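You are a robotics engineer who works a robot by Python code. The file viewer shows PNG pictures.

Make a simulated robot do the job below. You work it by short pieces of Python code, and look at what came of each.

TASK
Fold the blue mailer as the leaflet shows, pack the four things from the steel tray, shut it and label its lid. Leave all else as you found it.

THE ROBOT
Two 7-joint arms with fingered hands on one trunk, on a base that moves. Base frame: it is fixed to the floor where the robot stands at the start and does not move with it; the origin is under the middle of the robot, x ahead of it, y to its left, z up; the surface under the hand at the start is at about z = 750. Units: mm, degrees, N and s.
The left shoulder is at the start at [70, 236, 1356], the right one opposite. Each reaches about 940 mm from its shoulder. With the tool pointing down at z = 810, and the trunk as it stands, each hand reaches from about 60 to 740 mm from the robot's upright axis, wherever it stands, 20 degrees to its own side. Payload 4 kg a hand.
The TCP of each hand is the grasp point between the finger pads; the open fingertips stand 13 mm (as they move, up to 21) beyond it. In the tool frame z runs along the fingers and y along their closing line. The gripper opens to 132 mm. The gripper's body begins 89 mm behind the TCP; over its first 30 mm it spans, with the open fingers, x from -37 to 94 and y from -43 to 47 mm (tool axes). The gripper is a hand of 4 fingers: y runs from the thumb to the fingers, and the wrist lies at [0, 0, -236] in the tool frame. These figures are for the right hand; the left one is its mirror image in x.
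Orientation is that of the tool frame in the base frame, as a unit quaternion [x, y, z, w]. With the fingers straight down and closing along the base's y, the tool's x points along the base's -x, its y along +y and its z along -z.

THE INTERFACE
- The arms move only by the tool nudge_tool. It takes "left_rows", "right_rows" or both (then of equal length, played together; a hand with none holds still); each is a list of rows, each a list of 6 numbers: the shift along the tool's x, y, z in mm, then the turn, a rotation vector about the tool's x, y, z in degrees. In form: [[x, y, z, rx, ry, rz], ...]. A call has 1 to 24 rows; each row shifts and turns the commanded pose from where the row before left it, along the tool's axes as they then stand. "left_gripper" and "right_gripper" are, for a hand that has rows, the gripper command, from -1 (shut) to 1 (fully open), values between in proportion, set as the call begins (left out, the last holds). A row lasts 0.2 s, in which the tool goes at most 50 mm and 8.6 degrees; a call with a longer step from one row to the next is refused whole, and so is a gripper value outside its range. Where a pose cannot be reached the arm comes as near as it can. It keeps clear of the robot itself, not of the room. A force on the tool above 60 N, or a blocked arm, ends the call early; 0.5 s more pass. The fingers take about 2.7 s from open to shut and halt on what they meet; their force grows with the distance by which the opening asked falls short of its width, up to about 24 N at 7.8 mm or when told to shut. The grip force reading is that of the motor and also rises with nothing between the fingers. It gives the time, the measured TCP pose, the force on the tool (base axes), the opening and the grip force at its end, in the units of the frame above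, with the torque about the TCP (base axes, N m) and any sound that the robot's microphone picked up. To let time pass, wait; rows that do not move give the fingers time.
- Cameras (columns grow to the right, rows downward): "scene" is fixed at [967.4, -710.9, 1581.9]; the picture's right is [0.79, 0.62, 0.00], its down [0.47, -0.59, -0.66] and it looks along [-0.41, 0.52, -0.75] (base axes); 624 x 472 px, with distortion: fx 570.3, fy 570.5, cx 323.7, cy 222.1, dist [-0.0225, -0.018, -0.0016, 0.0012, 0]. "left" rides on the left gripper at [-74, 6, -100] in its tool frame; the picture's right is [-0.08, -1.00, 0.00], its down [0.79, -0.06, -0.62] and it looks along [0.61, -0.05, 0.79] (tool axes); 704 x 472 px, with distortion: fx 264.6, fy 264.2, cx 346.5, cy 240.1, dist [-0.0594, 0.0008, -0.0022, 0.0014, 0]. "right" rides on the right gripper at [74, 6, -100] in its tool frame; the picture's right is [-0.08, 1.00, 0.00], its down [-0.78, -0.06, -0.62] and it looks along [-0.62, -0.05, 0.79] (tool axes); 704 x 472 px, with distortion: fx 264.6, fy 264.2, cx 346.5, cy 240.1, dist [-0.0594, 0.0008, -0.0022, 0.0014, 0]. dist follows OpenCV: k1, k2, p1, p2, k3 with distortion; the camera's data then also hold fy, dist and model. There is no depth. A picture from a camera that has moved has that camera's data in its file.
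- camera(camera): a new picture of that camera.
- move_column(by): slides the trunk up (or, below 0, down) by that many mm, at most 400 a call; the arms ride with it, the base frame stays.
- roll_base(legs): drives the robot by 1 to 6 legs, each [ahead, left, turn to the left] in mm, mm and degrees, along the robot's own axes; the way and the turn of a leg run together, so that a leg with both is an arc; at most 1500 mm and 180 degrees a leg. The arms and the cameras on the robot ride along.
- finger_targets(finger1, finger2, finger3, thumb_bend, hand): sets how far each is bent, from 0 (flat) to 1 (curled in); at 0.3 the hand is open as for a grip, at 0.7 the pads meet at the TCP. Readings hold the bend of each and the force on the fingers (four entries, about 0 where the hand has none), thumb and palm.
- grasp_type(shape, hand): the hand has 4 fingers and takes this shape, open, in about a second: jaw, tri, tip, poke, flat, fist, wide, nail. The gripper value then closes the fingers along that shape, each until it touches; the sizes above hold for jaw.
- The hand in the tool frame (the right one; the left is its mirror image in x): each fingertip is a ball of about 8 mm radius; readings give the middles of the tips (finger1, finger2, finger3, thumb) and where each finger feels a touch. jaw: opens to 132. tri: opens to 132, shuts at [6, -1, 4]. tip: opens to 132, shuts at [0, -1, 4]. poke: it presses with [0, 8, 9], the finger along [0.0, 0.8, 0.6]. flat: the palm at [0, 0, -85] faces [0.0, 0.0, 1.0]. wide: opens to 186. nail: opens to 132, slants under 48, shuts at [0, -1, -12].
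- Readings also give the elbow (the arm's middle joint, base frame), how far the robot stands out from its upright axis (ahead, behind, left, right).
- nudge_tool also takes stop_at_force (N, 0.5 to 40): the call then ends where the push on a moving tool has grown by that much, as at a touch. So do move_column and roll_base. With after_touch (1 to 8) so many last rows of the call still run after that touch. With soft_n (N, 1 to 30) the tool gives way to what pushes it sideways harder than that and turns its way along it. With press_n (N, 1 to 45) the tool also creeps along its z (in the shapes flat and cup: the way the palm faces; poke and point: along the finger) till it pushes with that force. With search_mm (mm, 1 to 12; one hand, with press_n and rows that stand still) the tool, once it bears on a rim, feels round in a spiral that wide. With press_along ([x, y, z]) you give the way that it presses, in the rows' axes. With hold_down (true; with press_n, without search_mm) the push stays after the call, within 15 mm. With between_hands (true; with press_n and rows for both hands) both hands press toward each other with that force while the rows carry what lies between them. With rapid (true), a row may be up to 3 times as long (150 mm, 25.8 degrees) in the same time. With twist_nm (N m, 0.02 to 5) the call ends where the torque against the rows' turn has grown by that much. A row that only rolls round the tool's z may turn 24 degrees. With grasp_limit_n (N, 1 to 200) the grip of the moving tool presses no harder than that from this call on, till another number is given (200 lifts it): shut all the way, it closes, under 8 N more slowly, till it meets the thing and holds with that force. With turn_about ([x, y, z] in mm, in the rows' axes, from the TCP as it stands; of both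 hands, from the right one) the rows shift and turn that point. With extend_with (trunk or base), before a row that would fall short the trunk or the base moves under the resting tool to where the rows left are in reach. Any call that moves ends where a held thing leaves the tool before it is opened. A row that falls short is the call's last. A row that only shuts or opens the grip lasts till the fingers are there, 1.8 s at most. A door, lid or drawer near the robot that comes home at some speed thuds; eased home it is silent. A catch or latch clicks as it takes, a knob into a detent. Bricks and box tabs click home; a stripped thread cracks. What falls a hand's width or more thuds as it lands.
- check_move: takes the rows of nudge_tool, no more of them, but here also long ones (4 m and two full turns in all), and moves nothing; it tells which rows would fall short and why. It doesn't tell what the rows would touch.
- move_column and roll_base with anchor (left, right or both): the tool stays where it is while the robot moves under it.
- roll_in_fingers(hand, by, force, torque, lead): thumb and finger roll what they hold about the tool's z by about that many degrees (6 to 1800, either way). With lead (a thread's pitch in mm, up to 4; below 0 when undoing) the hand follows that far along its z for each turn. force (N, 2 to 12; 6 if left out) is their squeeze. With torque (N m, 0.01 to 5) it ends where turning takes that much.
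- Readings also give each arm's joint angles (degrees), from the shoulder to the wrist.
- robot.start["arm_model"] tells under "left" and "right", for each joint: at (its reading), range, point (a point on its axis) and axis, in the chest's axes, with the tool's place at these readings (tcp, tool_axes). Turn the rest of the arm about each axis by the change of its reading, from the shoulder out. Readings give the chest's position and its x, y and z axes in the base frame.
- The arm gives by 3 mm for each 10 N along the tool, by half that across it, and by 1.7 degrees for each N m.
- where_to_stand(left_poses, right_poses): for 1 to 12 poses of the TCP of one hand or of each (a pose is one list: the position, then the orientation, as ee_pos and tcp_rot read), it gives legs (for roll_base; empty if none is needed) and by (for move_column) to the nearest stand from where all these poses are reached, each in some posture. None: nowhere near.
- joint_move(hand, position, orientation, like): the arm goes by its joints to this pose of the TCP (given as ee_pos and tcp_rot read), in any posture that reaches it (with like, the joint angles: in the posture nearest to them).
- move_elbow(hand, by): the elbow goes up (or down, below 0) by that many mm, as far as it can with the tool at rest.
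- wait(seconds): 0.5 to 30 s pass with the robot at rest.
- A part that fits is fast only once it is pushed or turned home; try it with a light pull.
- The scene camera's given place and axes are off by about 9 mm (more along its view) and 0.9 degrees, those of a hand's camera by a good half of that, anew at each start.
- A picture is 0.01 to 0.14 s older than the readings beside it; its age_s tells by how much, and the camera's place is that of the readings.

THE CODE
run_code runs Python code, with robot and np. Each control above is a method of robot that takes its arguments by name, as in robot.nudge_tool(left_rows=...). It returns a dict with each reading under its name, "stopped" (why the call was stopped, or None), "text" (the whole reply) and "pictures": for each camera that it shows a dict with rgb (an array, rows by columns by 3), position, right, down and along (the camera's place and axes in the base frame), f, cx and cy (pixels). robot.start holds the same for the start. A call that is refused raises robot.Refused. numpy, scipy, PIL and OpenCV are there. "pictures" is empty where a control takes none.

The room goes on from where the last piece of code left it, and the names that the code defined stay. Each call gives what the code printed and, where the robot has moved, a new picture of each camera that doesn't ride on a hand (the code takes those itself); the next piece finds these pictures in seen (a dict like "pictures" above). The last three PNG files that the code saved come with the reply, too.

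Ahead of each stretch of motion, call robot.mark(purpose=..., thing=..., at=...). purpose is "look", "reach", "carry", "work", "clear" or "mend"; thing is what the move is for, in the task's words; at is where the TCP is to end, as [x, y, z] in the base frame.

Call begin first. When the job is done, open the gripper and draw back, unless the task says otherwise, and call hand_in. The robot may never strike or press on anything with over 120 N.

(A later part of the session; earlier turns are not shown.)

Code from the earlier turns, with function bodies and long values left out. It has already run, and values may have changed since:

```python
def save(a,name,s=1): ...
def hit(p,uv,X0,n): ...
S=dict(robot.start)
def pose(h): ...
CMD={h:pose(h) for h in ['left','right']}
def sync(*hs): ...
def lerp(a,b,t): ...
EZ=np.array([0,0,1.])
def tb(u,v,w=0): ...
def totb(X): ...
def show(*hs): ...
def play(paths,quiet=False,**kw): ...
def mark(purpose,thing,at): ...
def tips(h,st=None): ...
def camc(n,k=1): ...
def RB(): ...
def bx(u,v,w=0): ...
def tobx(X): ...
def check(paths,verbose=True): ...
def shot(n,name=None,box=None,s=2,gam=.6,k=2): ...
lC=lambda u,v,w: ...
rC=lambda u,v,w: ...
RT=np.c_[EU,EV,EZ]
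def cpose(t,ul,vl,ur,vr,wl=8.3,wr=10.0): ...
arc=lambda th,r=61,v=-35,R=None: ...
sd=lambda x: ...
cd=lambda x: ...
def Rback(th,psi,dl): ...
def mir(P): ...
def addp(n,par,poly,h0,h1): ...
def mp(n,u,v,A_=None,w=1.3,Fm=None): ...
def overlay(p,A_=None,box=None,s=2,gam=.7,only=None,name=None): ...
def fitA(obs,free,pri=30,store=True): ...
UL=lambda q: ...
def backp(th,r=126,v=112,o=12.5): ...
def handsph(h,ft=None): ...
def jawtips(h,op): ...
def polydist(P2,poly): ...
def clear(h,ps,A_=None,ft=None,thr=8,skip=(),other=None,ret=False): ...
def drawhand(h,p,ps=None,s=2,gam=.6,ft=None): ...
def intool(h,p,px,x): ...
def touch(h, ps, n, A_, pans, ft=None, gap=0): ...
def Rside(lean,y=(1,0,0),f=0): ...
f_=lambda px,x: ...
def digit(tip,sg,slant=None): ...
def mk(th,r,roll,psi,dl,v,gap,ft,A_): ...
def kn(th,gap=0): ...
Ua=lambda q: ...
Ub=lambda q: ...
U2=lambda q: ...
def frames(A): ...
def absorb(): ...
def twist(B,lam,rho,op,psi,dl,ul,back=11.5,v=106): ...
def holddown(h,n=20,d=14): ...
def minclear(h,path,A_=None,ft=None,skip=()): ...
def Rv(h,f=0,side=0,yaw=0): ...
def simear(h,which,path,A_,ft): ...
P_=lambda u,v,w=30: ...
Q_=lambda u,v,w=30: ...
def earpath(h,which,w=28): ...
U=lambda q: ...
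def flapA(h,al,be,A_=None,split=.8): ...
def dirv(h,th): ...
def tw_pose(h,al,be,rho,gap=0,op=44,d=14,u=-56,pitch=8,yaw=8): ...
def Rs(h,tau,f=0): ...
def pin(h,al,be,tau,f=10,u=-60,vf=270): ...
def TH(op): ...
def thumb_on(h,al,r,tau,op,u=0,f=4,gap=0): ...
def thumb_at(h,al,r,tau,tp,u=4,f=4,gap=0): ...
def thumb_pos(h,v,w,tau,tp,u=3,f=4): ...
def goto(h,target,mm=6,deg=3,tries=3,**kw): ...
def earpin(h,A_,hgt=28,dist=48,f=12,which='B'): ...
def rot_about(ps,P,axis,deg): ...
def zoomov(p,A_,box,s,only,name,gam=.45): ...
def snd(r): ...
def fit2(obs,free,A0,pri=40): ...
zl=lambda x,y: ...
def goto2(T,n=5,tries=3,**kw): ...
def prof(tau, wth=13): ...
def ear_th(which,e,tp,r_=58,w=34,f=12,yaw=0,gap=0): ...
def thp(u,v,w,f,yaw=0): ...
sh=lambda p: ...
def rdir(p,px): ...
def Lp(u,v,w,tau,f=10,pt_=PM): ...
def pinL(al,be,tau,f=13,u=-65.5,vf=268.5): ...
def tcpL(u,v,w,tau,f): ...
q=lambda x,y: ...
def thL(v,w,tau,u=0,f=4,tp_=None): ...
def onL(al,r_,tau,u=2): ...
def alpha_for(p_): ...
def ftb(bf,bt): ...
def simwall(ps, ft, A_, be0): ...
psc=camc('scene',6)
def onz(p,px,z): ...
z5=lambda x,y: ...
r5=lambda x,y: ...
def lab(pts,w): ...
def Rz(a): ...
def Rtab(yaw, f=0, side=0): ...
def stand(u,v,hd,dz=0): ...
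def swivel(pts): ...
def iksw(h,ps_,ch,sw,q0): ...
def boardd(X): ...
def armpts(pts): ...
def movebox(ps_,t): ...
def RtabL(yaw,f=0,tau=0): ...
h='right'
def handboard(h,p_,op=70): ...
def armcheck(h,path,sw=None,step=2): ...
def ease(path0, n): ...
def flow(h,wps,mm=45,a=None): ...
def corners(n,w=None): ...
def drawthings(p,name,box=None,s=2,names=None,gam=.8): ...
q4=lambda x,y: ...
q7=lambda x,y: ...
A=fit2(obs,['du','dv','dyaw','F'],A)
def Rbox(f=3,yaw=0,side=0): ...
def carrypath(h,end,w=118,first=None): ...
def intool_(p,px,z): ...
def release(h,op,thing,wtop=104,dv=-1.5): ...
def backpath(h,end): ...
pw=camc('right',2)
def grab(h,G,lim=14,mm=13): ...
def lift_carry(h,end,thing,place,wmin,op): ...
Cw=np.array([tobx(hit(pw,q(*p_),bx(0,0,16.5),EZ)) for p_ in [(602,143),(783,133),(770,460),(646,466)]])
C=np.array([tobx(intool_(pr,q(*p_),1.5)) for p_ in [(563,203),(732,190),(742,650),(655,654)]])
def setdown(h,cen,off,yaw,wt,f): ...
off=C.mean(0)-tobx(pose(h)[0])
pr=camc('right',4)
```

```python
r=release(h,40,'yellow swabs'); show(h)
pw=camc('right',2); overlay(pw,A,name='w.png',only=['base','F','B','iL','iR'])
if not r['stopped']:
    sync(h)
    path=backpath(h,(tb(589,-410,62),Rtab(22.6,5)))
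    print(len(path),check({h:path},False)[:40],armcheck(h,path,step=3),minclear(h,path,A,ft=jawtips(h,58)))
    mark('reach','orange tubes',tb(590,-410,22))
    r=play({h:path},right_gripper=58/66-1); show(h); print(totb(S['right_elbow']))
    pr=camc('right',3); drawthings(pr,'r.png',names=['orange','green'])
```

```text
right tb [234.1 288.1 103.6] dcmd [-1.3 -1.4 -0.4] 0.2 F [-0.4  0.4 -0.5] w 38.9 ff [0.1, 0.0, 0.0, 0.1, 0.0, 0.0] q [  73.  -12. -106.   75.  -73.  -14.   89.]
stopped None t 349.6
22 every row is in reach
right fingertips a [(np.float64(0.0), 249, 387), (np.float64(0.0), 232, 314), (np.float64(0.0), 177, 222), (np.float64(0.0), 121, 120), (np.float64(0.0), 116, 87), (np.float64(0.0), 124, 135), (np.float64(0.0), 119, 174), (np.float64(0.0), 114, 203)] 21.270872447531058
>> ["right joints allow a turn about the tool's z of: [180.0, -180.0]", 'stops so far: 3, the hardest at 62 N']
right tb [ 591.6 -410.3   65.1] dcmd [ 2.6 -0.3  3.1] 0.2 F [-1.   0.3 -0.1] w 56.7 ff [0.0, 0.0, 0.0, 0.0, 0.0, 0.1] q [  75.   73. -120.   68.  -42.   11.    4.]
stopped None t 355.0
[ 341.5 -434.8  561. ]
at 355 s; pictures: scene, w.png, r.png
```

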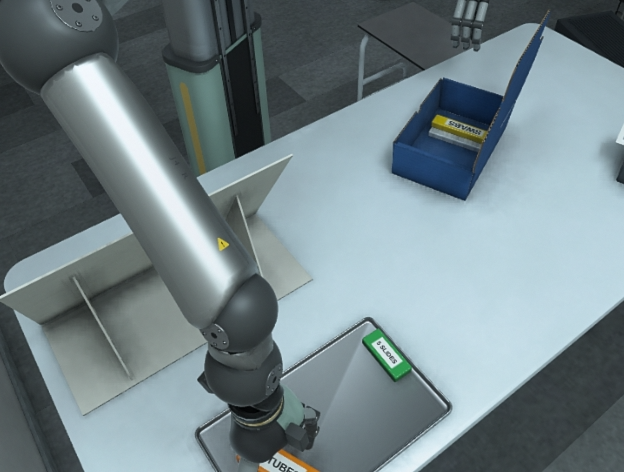

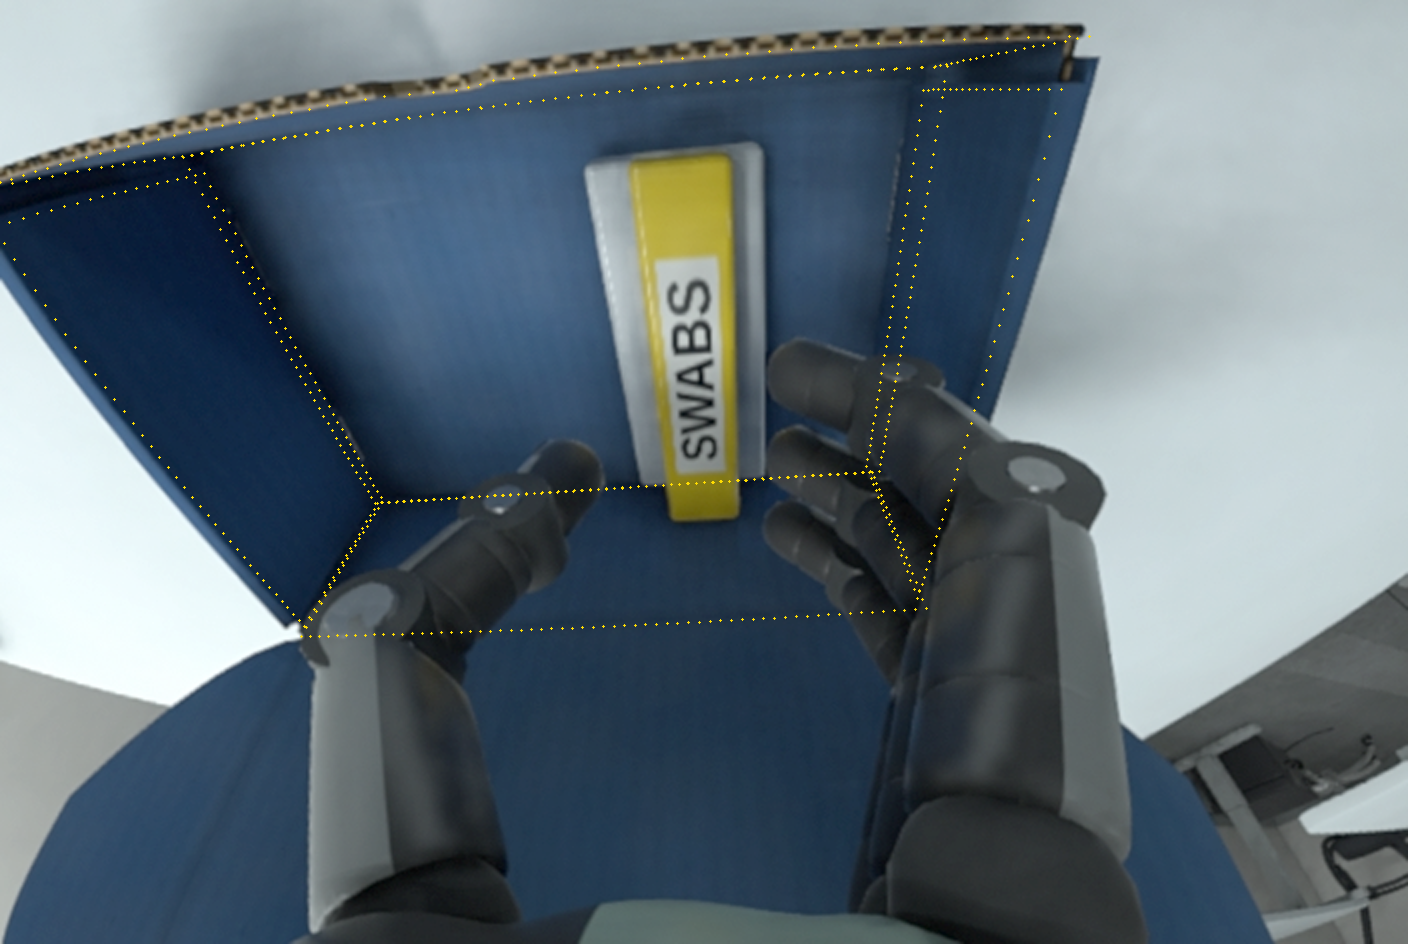

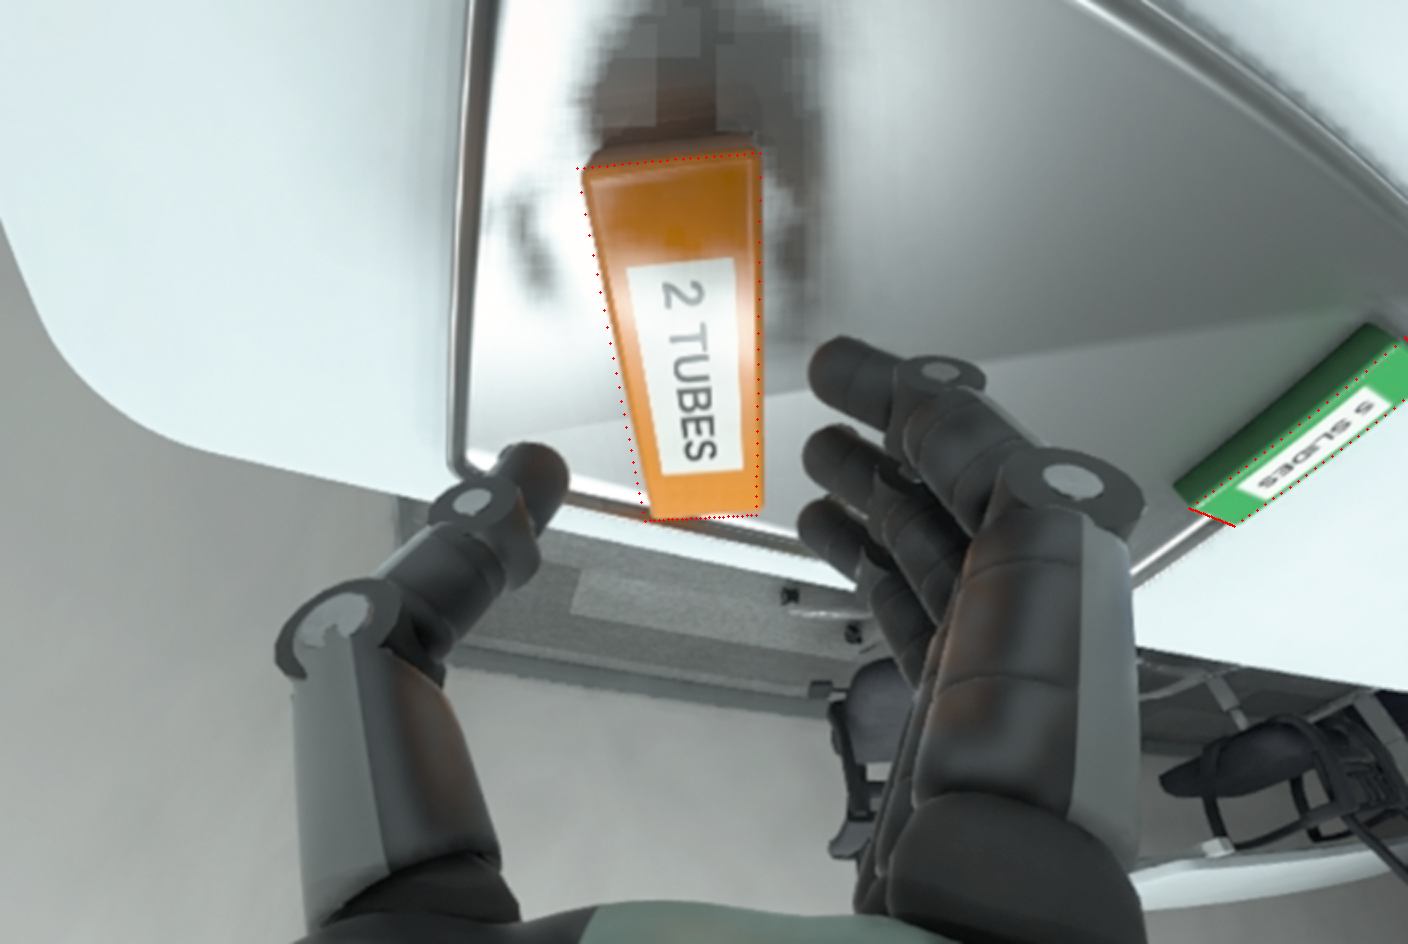

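```python
ok=grab(h,(tb(589,-408.8,22),Rtab(23,5)),lim=16)
pg=shot('right','g.png')
if ok and S[h+'_finger forces'][4]>9 and 35<S[h+'_grip_width']<45:
    lift_carry(h,(bx(0,-33,112),Rbox(5)),'orange tubes',bx(4,-34,20),35,42)
pr=camc('right',2); overlay(pr,A,name='r.png',only=['base','F','B','iL','iR'])
```

```text
right tb [ 588.4 -406.6   24. ] dcmd [-0.6  2.2  0. ] 0.3 F [-0.9  0.2 -0.2] w 56.7 ff [0.0, 0.0, 0.0, 0.1, 0.0, 0.0] q [  68.   68. -120.   62.  -35.   13.    6.]
stopped None t 356.4
err [ 0.6 -2.2 -2. ]
right tb [ 587.2 -409.    22.2] dcmd [-2.4  2.   0.2] 0.3 F [-0.1  0.2  0.2] w 36.6 ff [4.4, 5.9, 5.5, 0.0, 15.9, 0.1] q [  68.   68. -120.   62.  -35.   13.    6.]
stopped None t 358.0
[[ 556.6 -395.2   15.5]
 [ 578.4 -386.3   16.2]
 [ 599.4 -377.4   19. ]
 [ 598.6 -435.3   19.1]] [[23.2, 19.6, 4.8], [0.2, 19.1, 5.1], [-22.9, 19.0, 4.6], [0.2, -23.3, 2.8]]
[4.4, 6.1, 5.3, 0.1, 16.0, 0.1] 36.6 [[23.2, 18.8, 5.1], [-0.2, 18.9, 6.3], [-22.6, 18.7, 5.5], [-0.6, -23.1, 3.3]]
21 every row is in reach
right fingertips a 76.96077116049072 23.489795078573366
right tb [263.2 220.3 110.5] dcmd [-3.7 -1.5 -1.5] 0.3 F [-0.4  1.  -1.2] w 36.6 ff [4.6, 5.8, 5.1, 0.0, 15.5, 0.1] q [  77.   -1. -110.   93.  -71.  -19.   96.]
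stopped None t 364.3
at 364 s; pictures: scene, g.png, r.png
```

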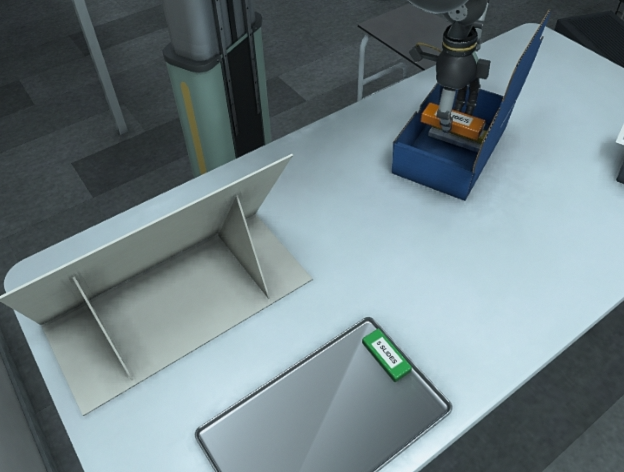

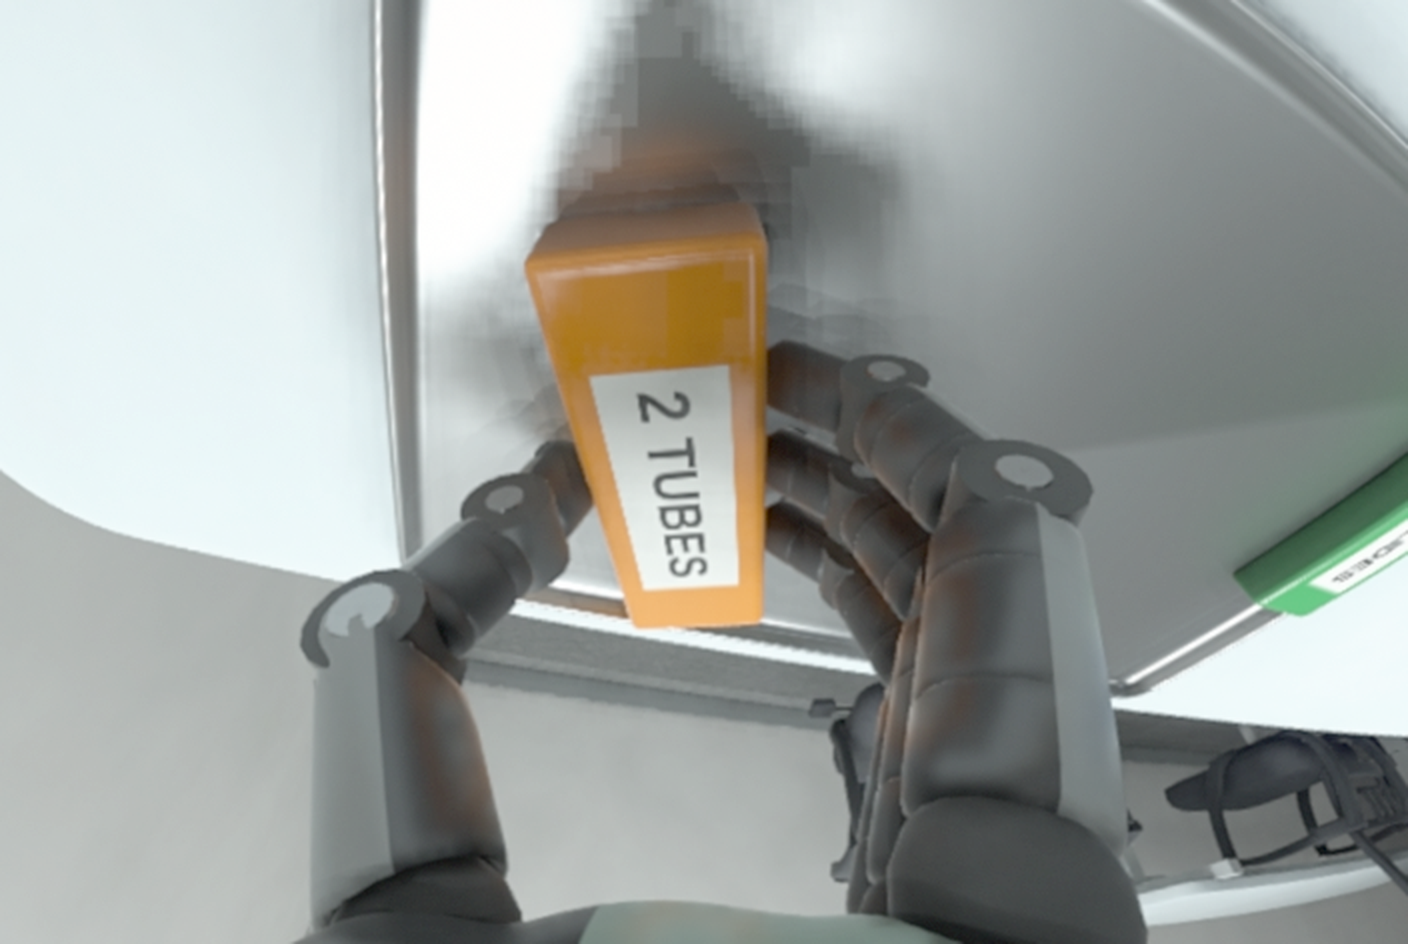

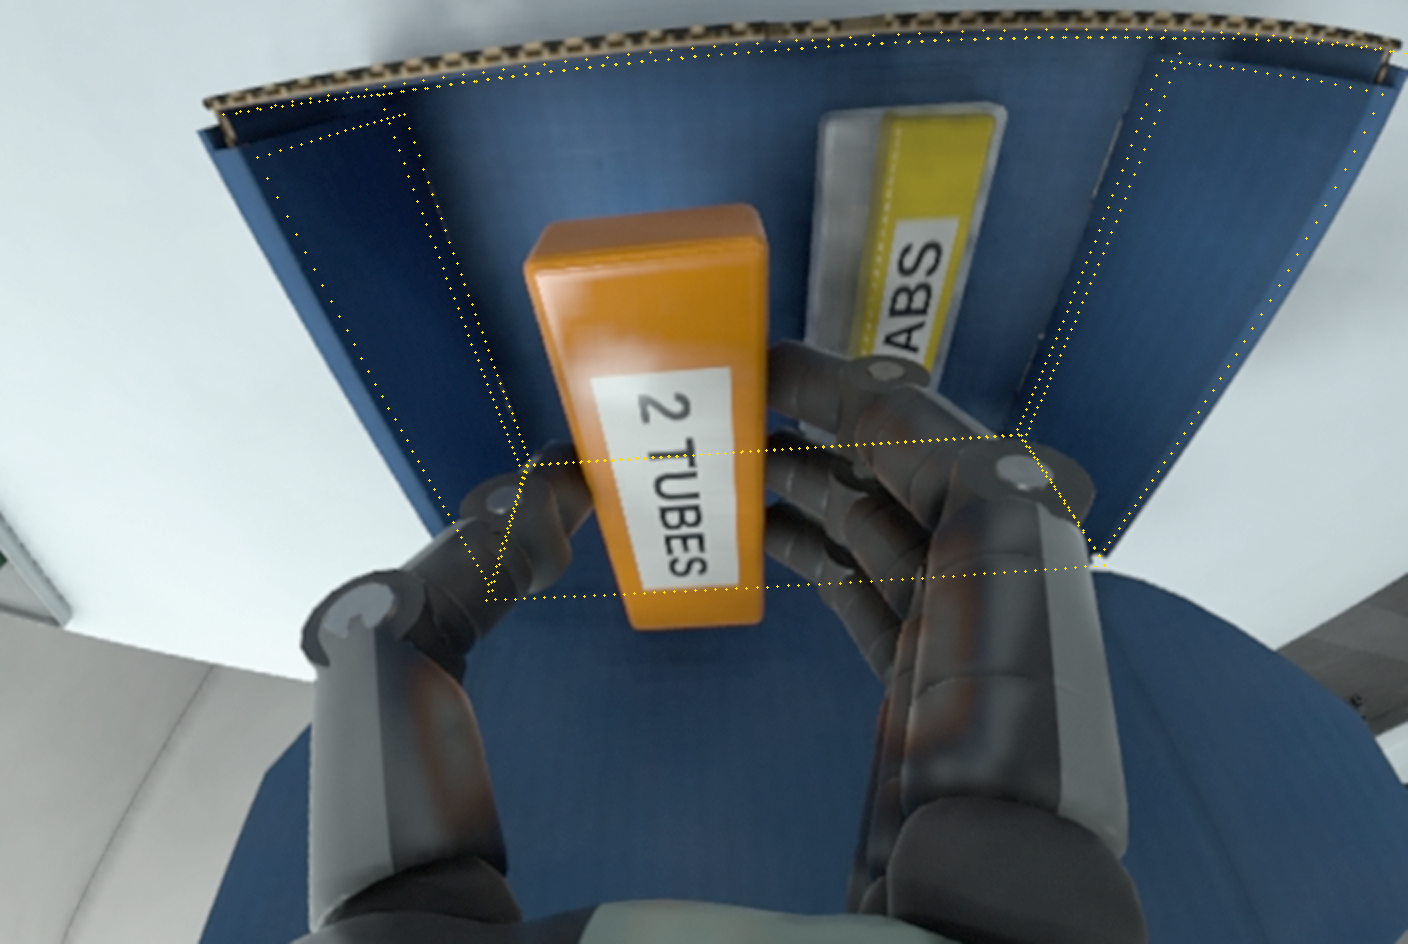

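```python
setdown(h,(6,-37),np.array([2.,-2.,0]),0,20,5)
w_=tobx(pose(h)[0])[2]
if 17<w_<23:
    r=release(h,50,'orange tubes',dv=0.5); show(h)
    pw=camc('right',2); overlay(pw,A,name='w.png',only=['base','F','B','iL','iR'])
    if not r['stopped']:
        sync(h); a=CMD[h]; end=(tb(543,-176,55),Rtab(-2.7,1))
        path=flow(h,[(bx(-8,-105,114),a[1]),(tb(360,25,114),lerp(a,end,.2)[1]),(tb(470,-95,95),lerp(a,end,.7)[1]),end],mm=48)
        print(len(path),check({h:path},False)[:40],armcheck(h,path,step=3),minclear(h,path,A,ft=jawtips(h,58)))
        mark('reach','green slides',tb(543,-190,19))
        r=play({h:path},right_gripper=56/66-1); show(h); print(totb(S['right_elbow']))
        pr=camc('right',4); drawthings(pr,'r.png',names=['green'])
```

```text
[  5.6 -34.9  29.2] [0.9, 0.3, -0.8]
right tb [272.3 220.5  21.2] dcmd [0. 0. 0.] 0.0 F [-0.2  0.5 -0.5] w 36.8 ff [4.6, 6.0, 5.6, 0.0, 16.3, 0.0] q [  69.   -4. -117.   80.  -61.  -22.   86.]
stopped stopped in row 5 (right hand): the force on the tool changed by as much as was asked; the commanded pose now lies on the row's line, as far along as the tool got t 367.3
[  4.4 -36.4  21.2]
right tb [270.4 219.6 102.4] dcmd [ 1.4 -1.1 -1.6] 0.2 F [0.1 0.8 0.7] w 50.0 ff [0.0, 0.0, 0.0, 0.0, 0.0, 0.0] q [  76.   -1. -110.   92.  -72.  -20.   94.]
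stopped None t 370.1
14 every row is in reach
right fingertips a [(np.float64(0.0), 228, 295), (np.float64(0.0), 166, 204), (np.float64(0.0), 116, 124), (np.float64(0.0), 126, 123), (np.float64(0.0), 133, 166)] 17.250753675640745
>> ["right joints allow a turn about the tool's z of: [120.0, -240.0]", 'stops so far: 3, the hardest at 62 N']
right tb [ 542.2 -178.7   58.4] dcmd [-0.8 -2.7  3.4] 0.3 F [ 0.2  0.4 -0.4] w 55.1 ff [0.0, 0.0, 0.0, 0.1, 0.0, 0.0] q [  78.   57. -117.   87.  -52.   -6.   58.]
stopped None t 374.0
[ 399.8 -359.4  548.7]
at 374 s; pictures: scene, w.png, r.png
```

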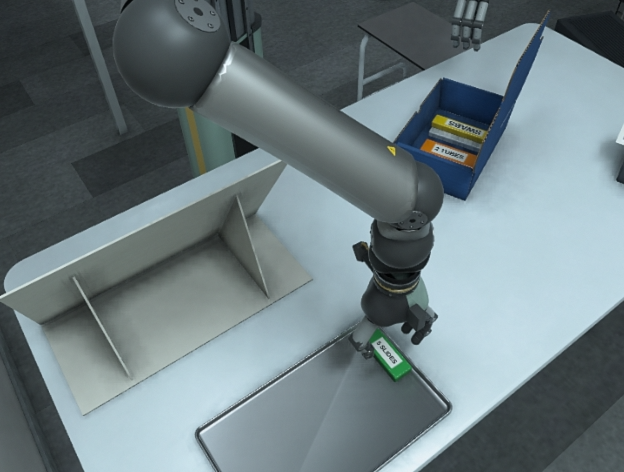

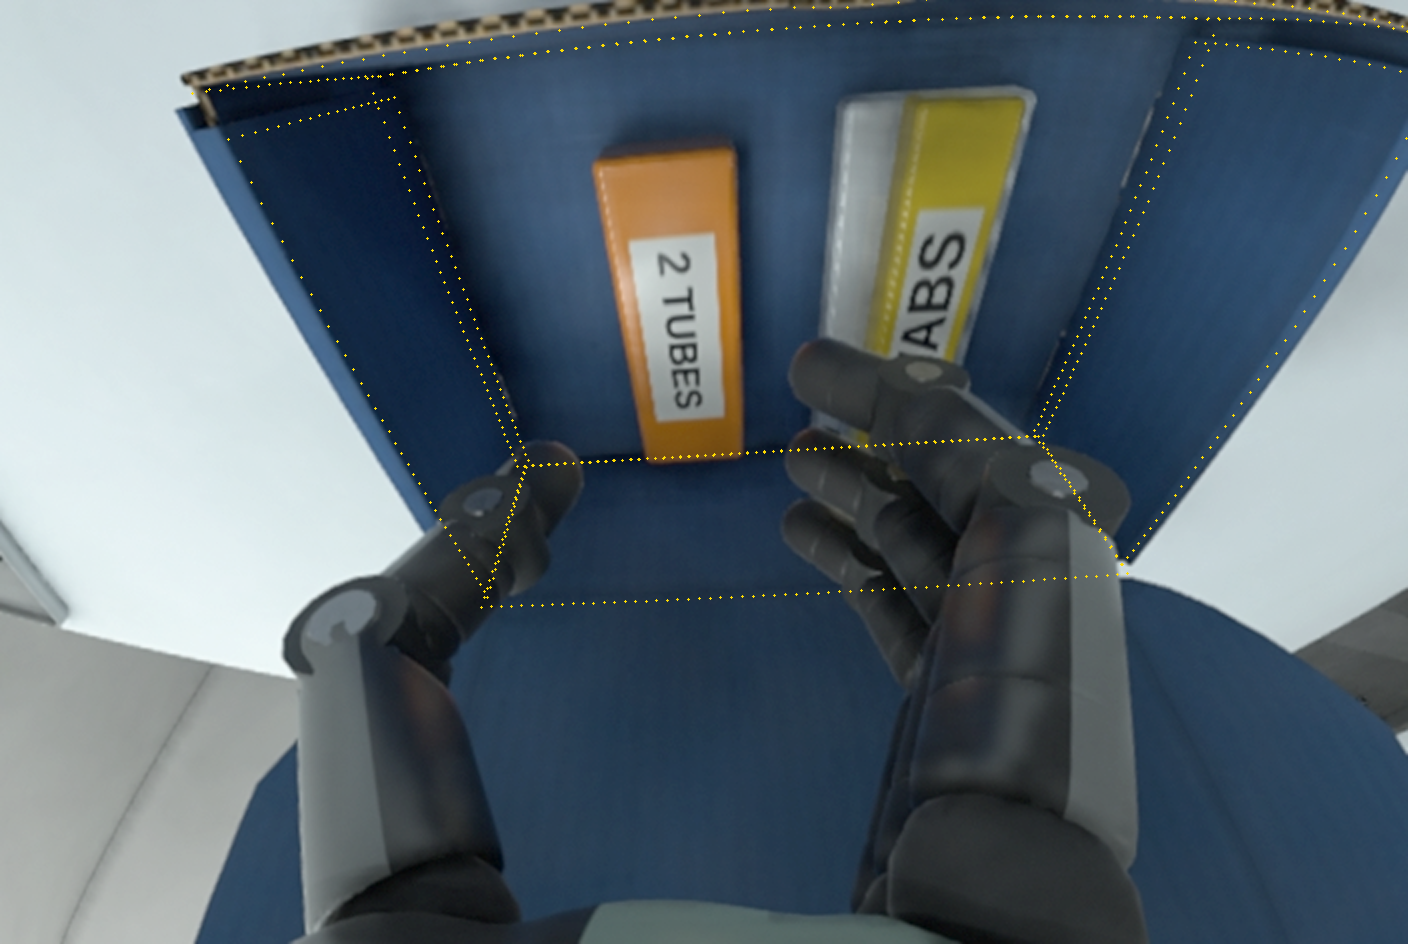

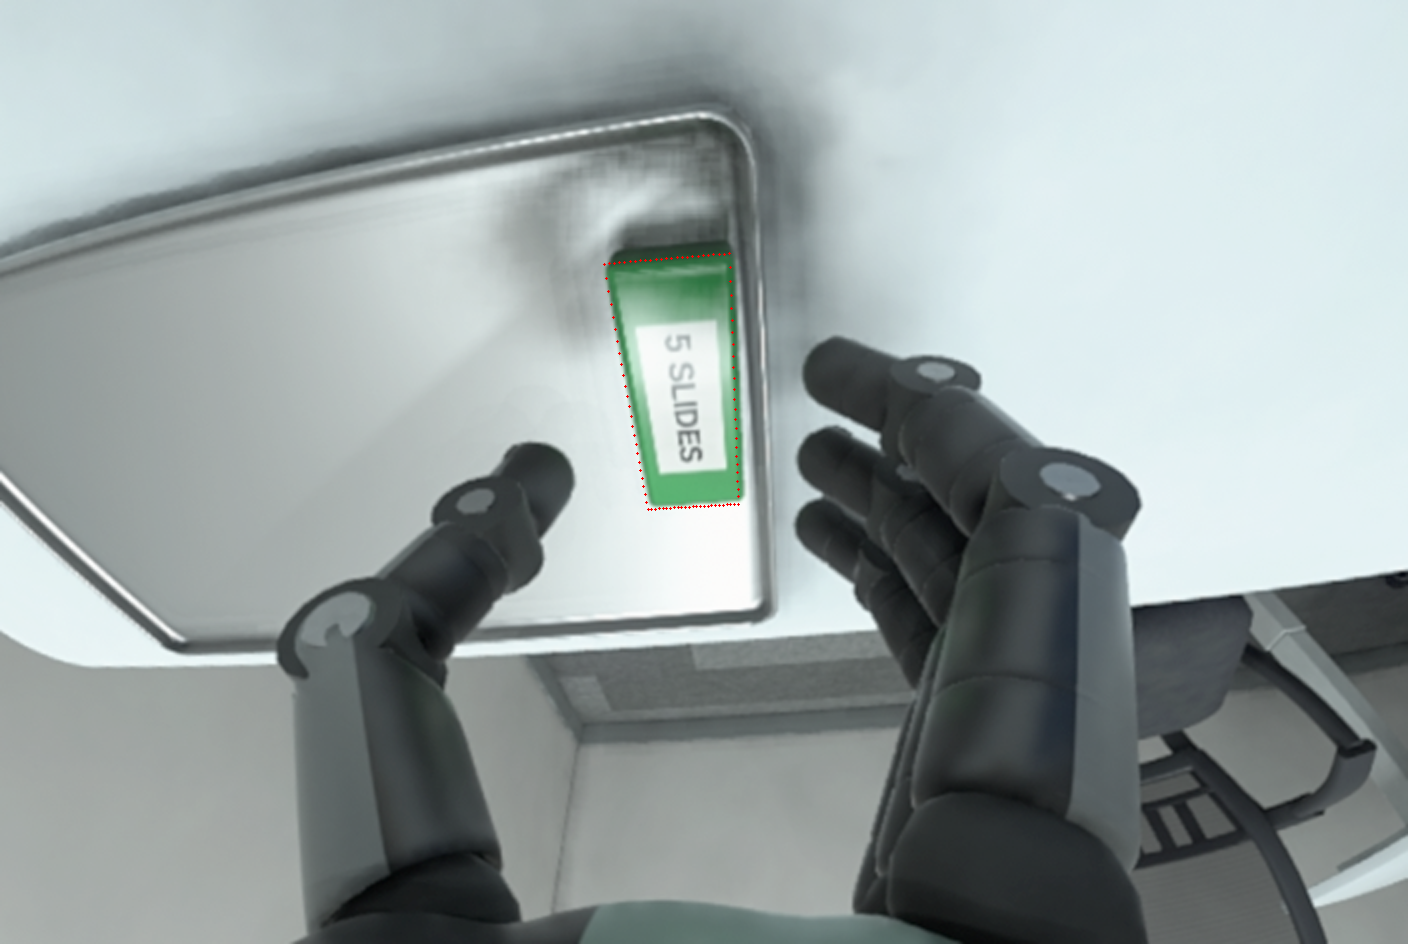

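```python
for w in (8,11,14):
    print(w,'hand',[totb(hit(pr,q(*p_),tb(0,0,w),EZ))[:2].round(1).tolist() for p_ in [(760,220),(772,300),(772,540),(778,590)]],'scene outer',[totb(hit(psc,z5(*p_),tb(0,0,w),EZ))[:2].round(1).tolist() for p_ in [(965,95),(1200,345),(1350,503)]])
for w in (17,19,21):
    print(w,'hand',[totb(hit(pr,q(*p_),tb(0,0,w),EZ))[:2].round(1).tolist() for p_ in [(734,262),(744,497)]],'scene',[totb(hit(psc,z5(*p_),tb(0,0,w),EZ))[:2].round(1).tolist() for p_ in [(993,140),(1160,342)]])
save(pr['rgb'][40:330,280:420],'z.png',4)
```

```text
8 hand [[496.7, -153.2], [518.4, -150.8], [616.0, -154.0], [647.9, -152.3]] scene outer [[479.0, -153.2], [591.6, -152.3], [656.3, -151.5]]
11 hand [[496.0, -153.4], [517.3, -151.1], [612.8, -154.2], [644.1, -152.6]] scene outer [[480.3, -154.5], [592.5, -153.6], [657.0, -152.8]]
14 hand [[495.2, -153.7], [516.1, -151.4], [609.7, -154.5], [640.3, -152.8]] scene outer [[481.6, -155.8], [593.4, -154.9], [657.6, -154.1]]
17 hand [[503.8, -161.0], [583.7, -163.7]] scene [[501.2, -160.6], [586.2, -165.4]]
19 hand [[503.2, -161.1], [581.9, -163.8]] scene [[502.1, -161.5], [586.8, -166.2]]
21 hand [[502.5, -161.1], [580.2, -163.8]] scene [[502.9, -162.4], [587.4, -167.1]]
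at 374 s; pictures: z.png
```

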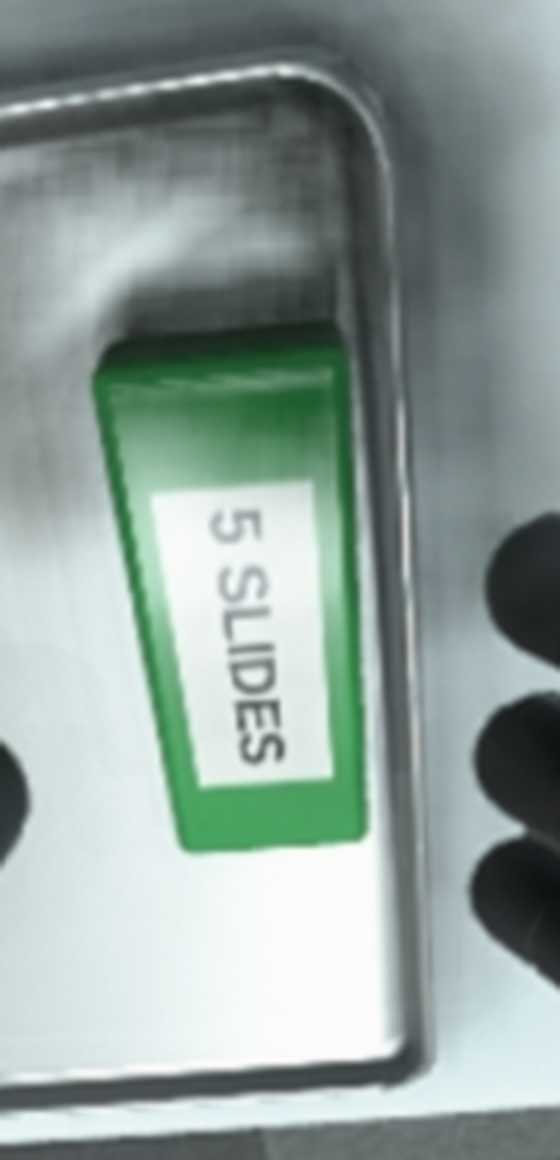

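```python
sync(h); Rg=Rtab(-2.2,1)
G1=(tb(543,-186.5,27),Rg)
r=play({h:flow(h,[G1],mm=8)},stop_at_force=1.8,quiet=True); show(h); print(totb(tips(h)),S.get('right_touch'))
t=totb(pose(h)[0]); e=totb(CMD[h][0])-t
w0=t[2]+.8 if r['stopped'] else 26
pts=[(543,-190,w0),(543,-195,w0),(542.7,-200,w0-.5),(542.5,-205,w0-2.5),(542.3,-209,21.5),(542.2,-212,20)]
path=[(tb(*(np.array(p_)+e*[1,0,1])),Rg) for p_ in pts]
r=play({h:path},stop_at_force=3,quiet=True); show(h); print(totb(tips(h)),S.get('right_touch'))
pr=camc('right',2); drawthings(pr,'r.png',names=['green'])
```

```text
right tb [ 542.9 -184.3   26.7] dcmd [-0.1  2.2 -0.3] 0.2 F [-0.6 -0.4 -0.3] w 55.1 ff [0.0, 0.0, 0.0, 0.0, 0.0, 0.1] q [  74.   55. -118.   82.  -48.   -5.   56.]
stopped None t 375.8
[[ 522.1 -147.4   20.9]
 [ 544.  -149.3   21.2]
 [ 567.5 -149.3   21.1]
 [ 541.6 -221.6   23.4]] None
right tb [ 543.3 -191.    25.4] dcmd [0. 0. 0.] 0.0 F [ 0.2 -0.7  0.1] w 55.7 ff [0.0, 0.0, 0.0, 0.0, 0.0, 0.0] q [  74.   56. -118.   82.  -48.   -5.   55.]
stopped stopped in row 3 (right hand): the force on the tool changed by as much as was asked; the commanded pose now lies on the row's line, as far along as the tool got t 377.0
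[[ 522.4 -154.1   19.6]
 [ 545.6 -155.4   20.5]
 [ 567.8 -155.7   21.3]
 [ 542.  -228.3   22.1]] None
at 377 s; pictures: scene, r.png
```

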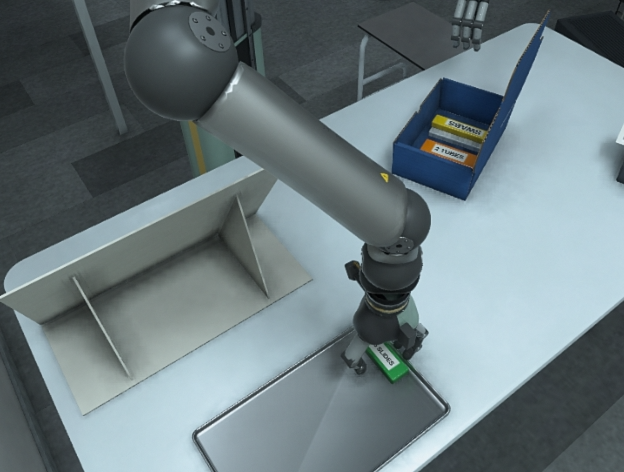

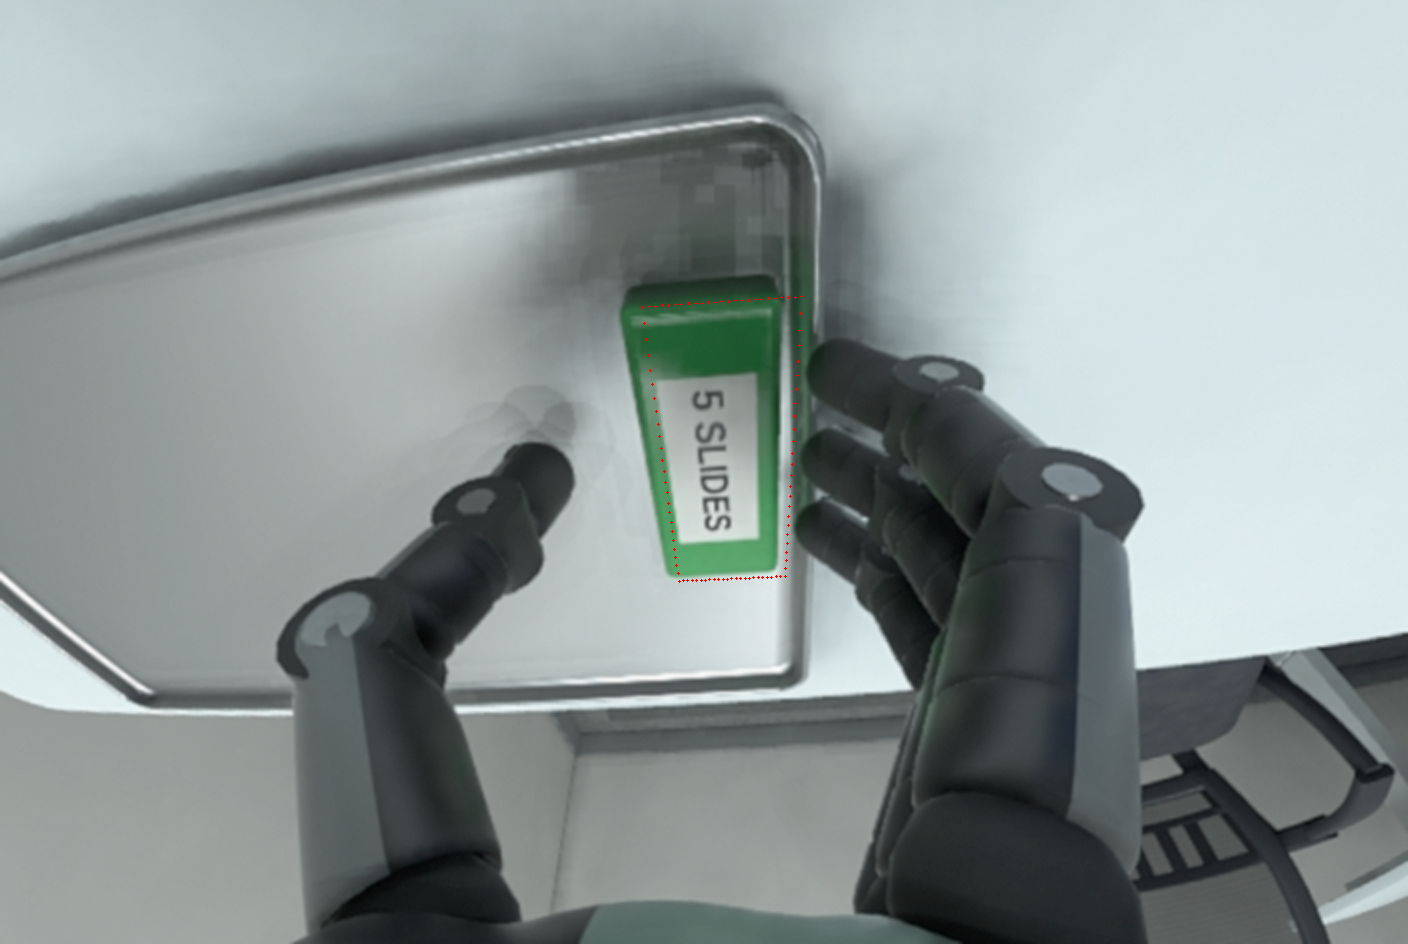

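```python
mark('mend','green slides',tb(542,-217,20))
pts=[(543.3,-191,28),(543.3,-192,29.3),(543.2,-196,29),(543,-200.5,28.5),(542.8,-205,28),(542.6,-209,26.5),(542.4,-213,23.5),(542.2,-216.5,20.5)]
path=[(tb(*p_),Rg) for p_ in pts]
r=play({h:path},stop_at_force=3,quiet=True); show(h); print(totb(tips(h)),S.get('right_touch'))
pr=camc('right',2); drawthings(pr,'r.png',names=['green'])
```

```text
right tb [ 541.2 -215.5   19.2] dcmd [-1.   1.  -1.3] 0.4 F [ 0.3 -0.4 -0.6] w 55.5 ff [0.1, 0.0, 0.0, 0.0, 0.0, 0.0] q [  73.   58. -118.   81.  -46.   -4.   52.]
stopped None t 379.0
[[ 520.2 -178.7   13.7]
 [ 543.4 -179.9   14.3]
 [ 565.7 -180.3   13.4]
 [ 540.1 -252.8   15.8]] None
at 379 s; pictures: scene, r.png
```

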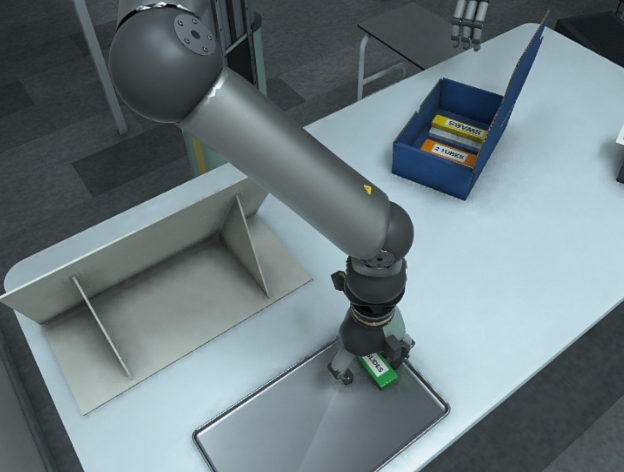

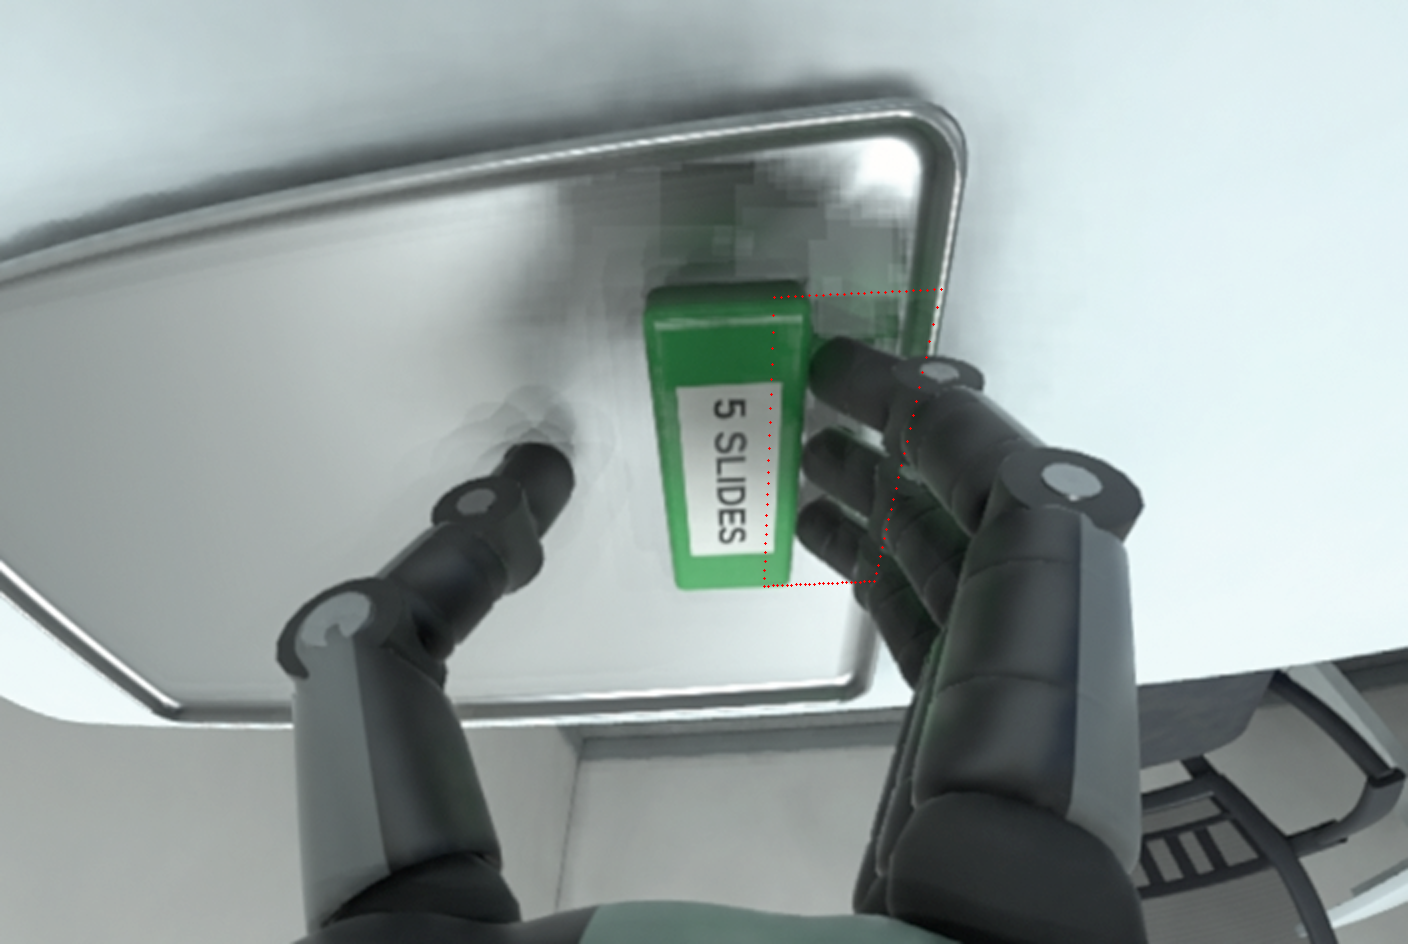

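```python
mark('reach','green slides',pose(h)[0])
r=play({h:[CMD[h]]},right_gripper=-1,grasp_limit_n=14,quiet=True)
if S[h+'_finger forces'][4]<8: r=play({h:[CMD[h]]},right_gripper=-1,quiet=True)
show(h); print(totb(tips(h)),S.get('right_touch'))
if S[h+'_finger forces'][4]>8 and 27<S[h+'_grip_width']<36:
    sync(h); a=CMD[h]; mark('carry','green slides',bx(4,-36,40))
    r=play({h:[(a[0]+[0,0,z_],a[1]) for z_ in (3,9,18)]},quiet=True); print(S[h+'_finger forces'],S[h+'_grip_width'])
    if not r['stopped'] and S[h+'_finger forces'][4]>7:
        a=CMD[h]; end=(bx(1,-35,110),Rbox(1))
        path=flow(h,[(tb(528,-188,70),a[1]),(tb(455,-85,106),lerp(a,end,.5)[1]),(tb(355,35,118),end[1]),(bx(-6,-100,118),end[1]),end],mm=46)
        print(len(path),check({h:path},False)[:40],min(handboard(h,p_) for p_ in path),minclear(h,path[2:],A,ft=jawtips(h,34)))
        r=play({h:path},quiet=True); show(h)
pr=camc('right',2); overlay(pr,A,name='r.png',only=['base','F','B','iL','iR'])
print(np.array([tobx(hit(pw,q(*p_),bx(0,0,23),EZ)) for p_ in [(594,163),(737,152),(744,458),(645,463)]]).round(0))
```

```text
right tb [ 541.4 -215.4   19.5] dcmd [-0.8  1.1 -1. ] 0.3 F [ 0.1  0.8 -0.4] w 30.0 ff [4.2, 3.5, 5.1, 0.0, 12.8, 0.1] q [  73.   58. -118.   82.  -46.   -4.   52.]
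stopped None t 380.9
[[ 519.  -192.1   14.7]
 [ 542.  -193.5   14.9]
 [ 565.7 -195.6   14.4]
 [ 540.6 -240.3   15.9]] [[22.8, 17.6, 5.3], [-1.0, 16.5, 5.0], [-23.6, 15.4, 5.3], [-0.1, -18.1, 2.5]]
[4.3, 3.5, 5.3, 0.0, 12.9, 0.1] 30.0
16 every row is in reach
right fingertips a 103.52469305284575 23.648927818090982
right tb [267.6 217.2 110.4] dcmd [-1.1 -3.2  0.4] 0.2 F [-0.6  1.1 -0.1] w 30.0 ff [4.0, 3.4, 5.1, 0.0, 12.8, 0.0] q [  79.   -1. -111.   92.  -70.  -13.   93.]
stopped None t 386.2
[[-53. -59.  23.]
 [-52. -18.  23.]
 [ 63. -17.  23.]
 [ 63. -60.  23.]]
at 386 s; pictures: scene, r.png
```

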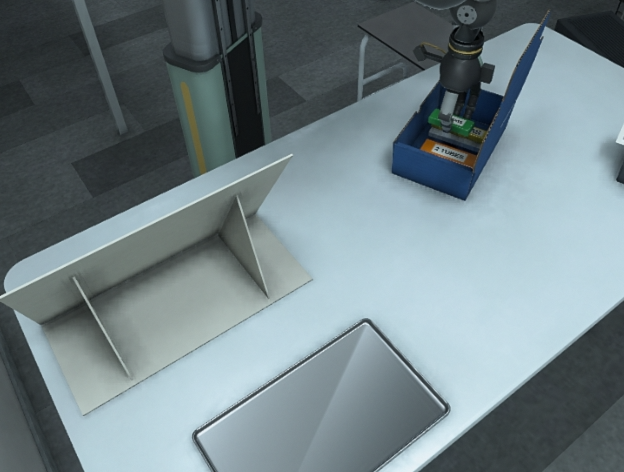

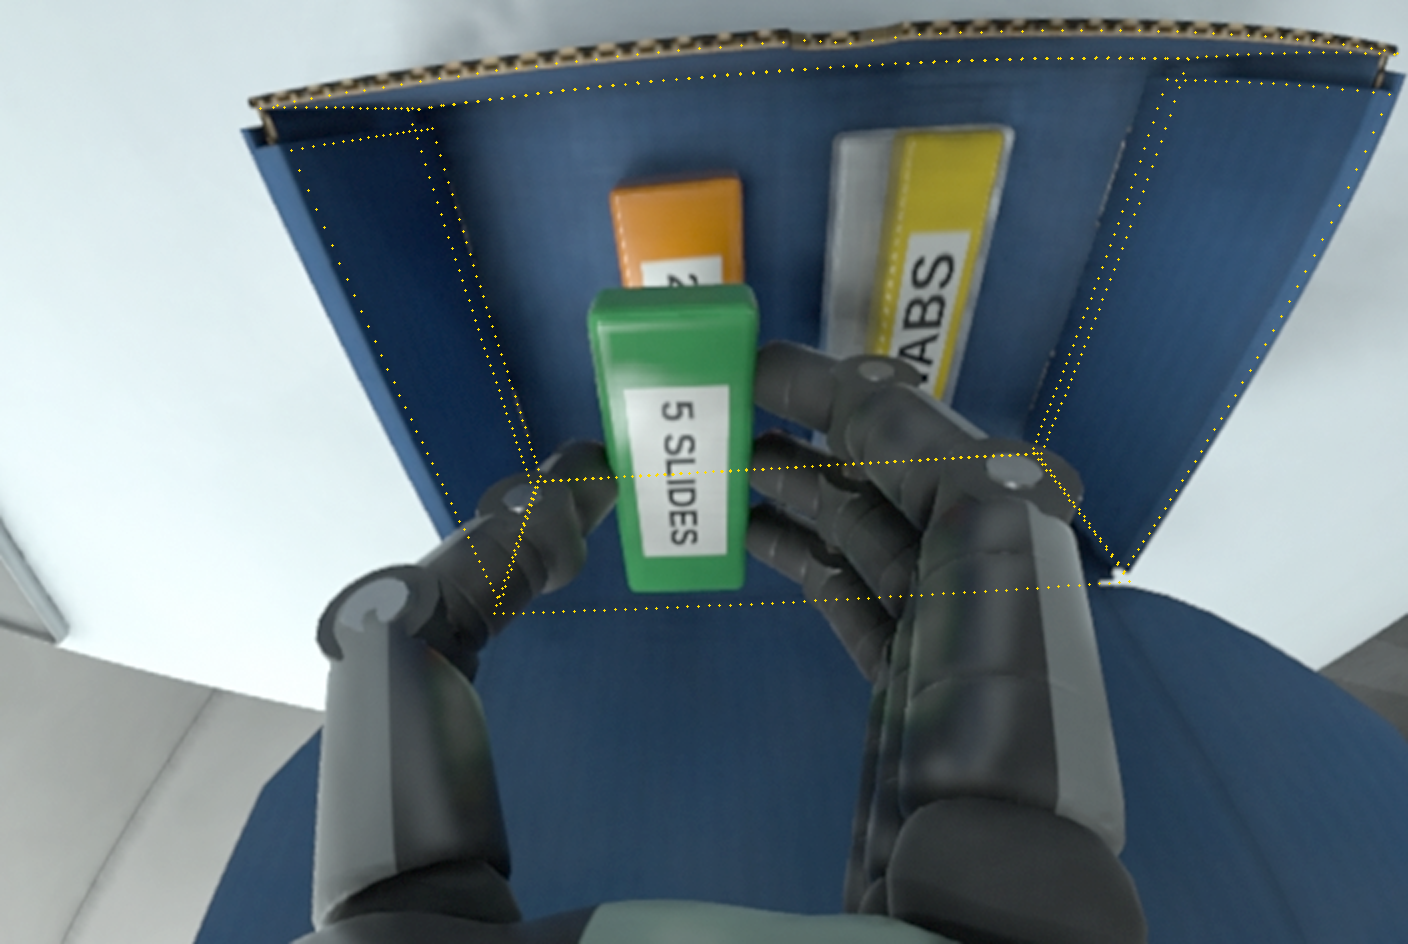

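```python
setdown(h,(5,-38),np.array([1.,-1.,0]),-2,38,1)
pr=camc('right',2); overlay(pr,A,name='r.png',only=['base','F','B','iL','iR'])
```

```text
[  6.5 -37.9  48.7] [-0.2, 0.3, 0.3]
right tb [273.3 221.9  41.7] dcmd [0. 0. 0.] 0.0 F [-0.  -0.7  0.3] w 30.1 ff [5.0, 3.8, 4.6, 0.0, 13.5, 0.0] q [  72.   -3. -116.   81.  -62.  -15.   84.]
stopped stopped in row 5 (right hand): the force on the tool changed by as much as was asked; the commanded pose now lies on the row's line, as far along as the tool got t 388.9
[  5.8 -35.6  41.7]
at 389 s; pictures: scene, r.png
```

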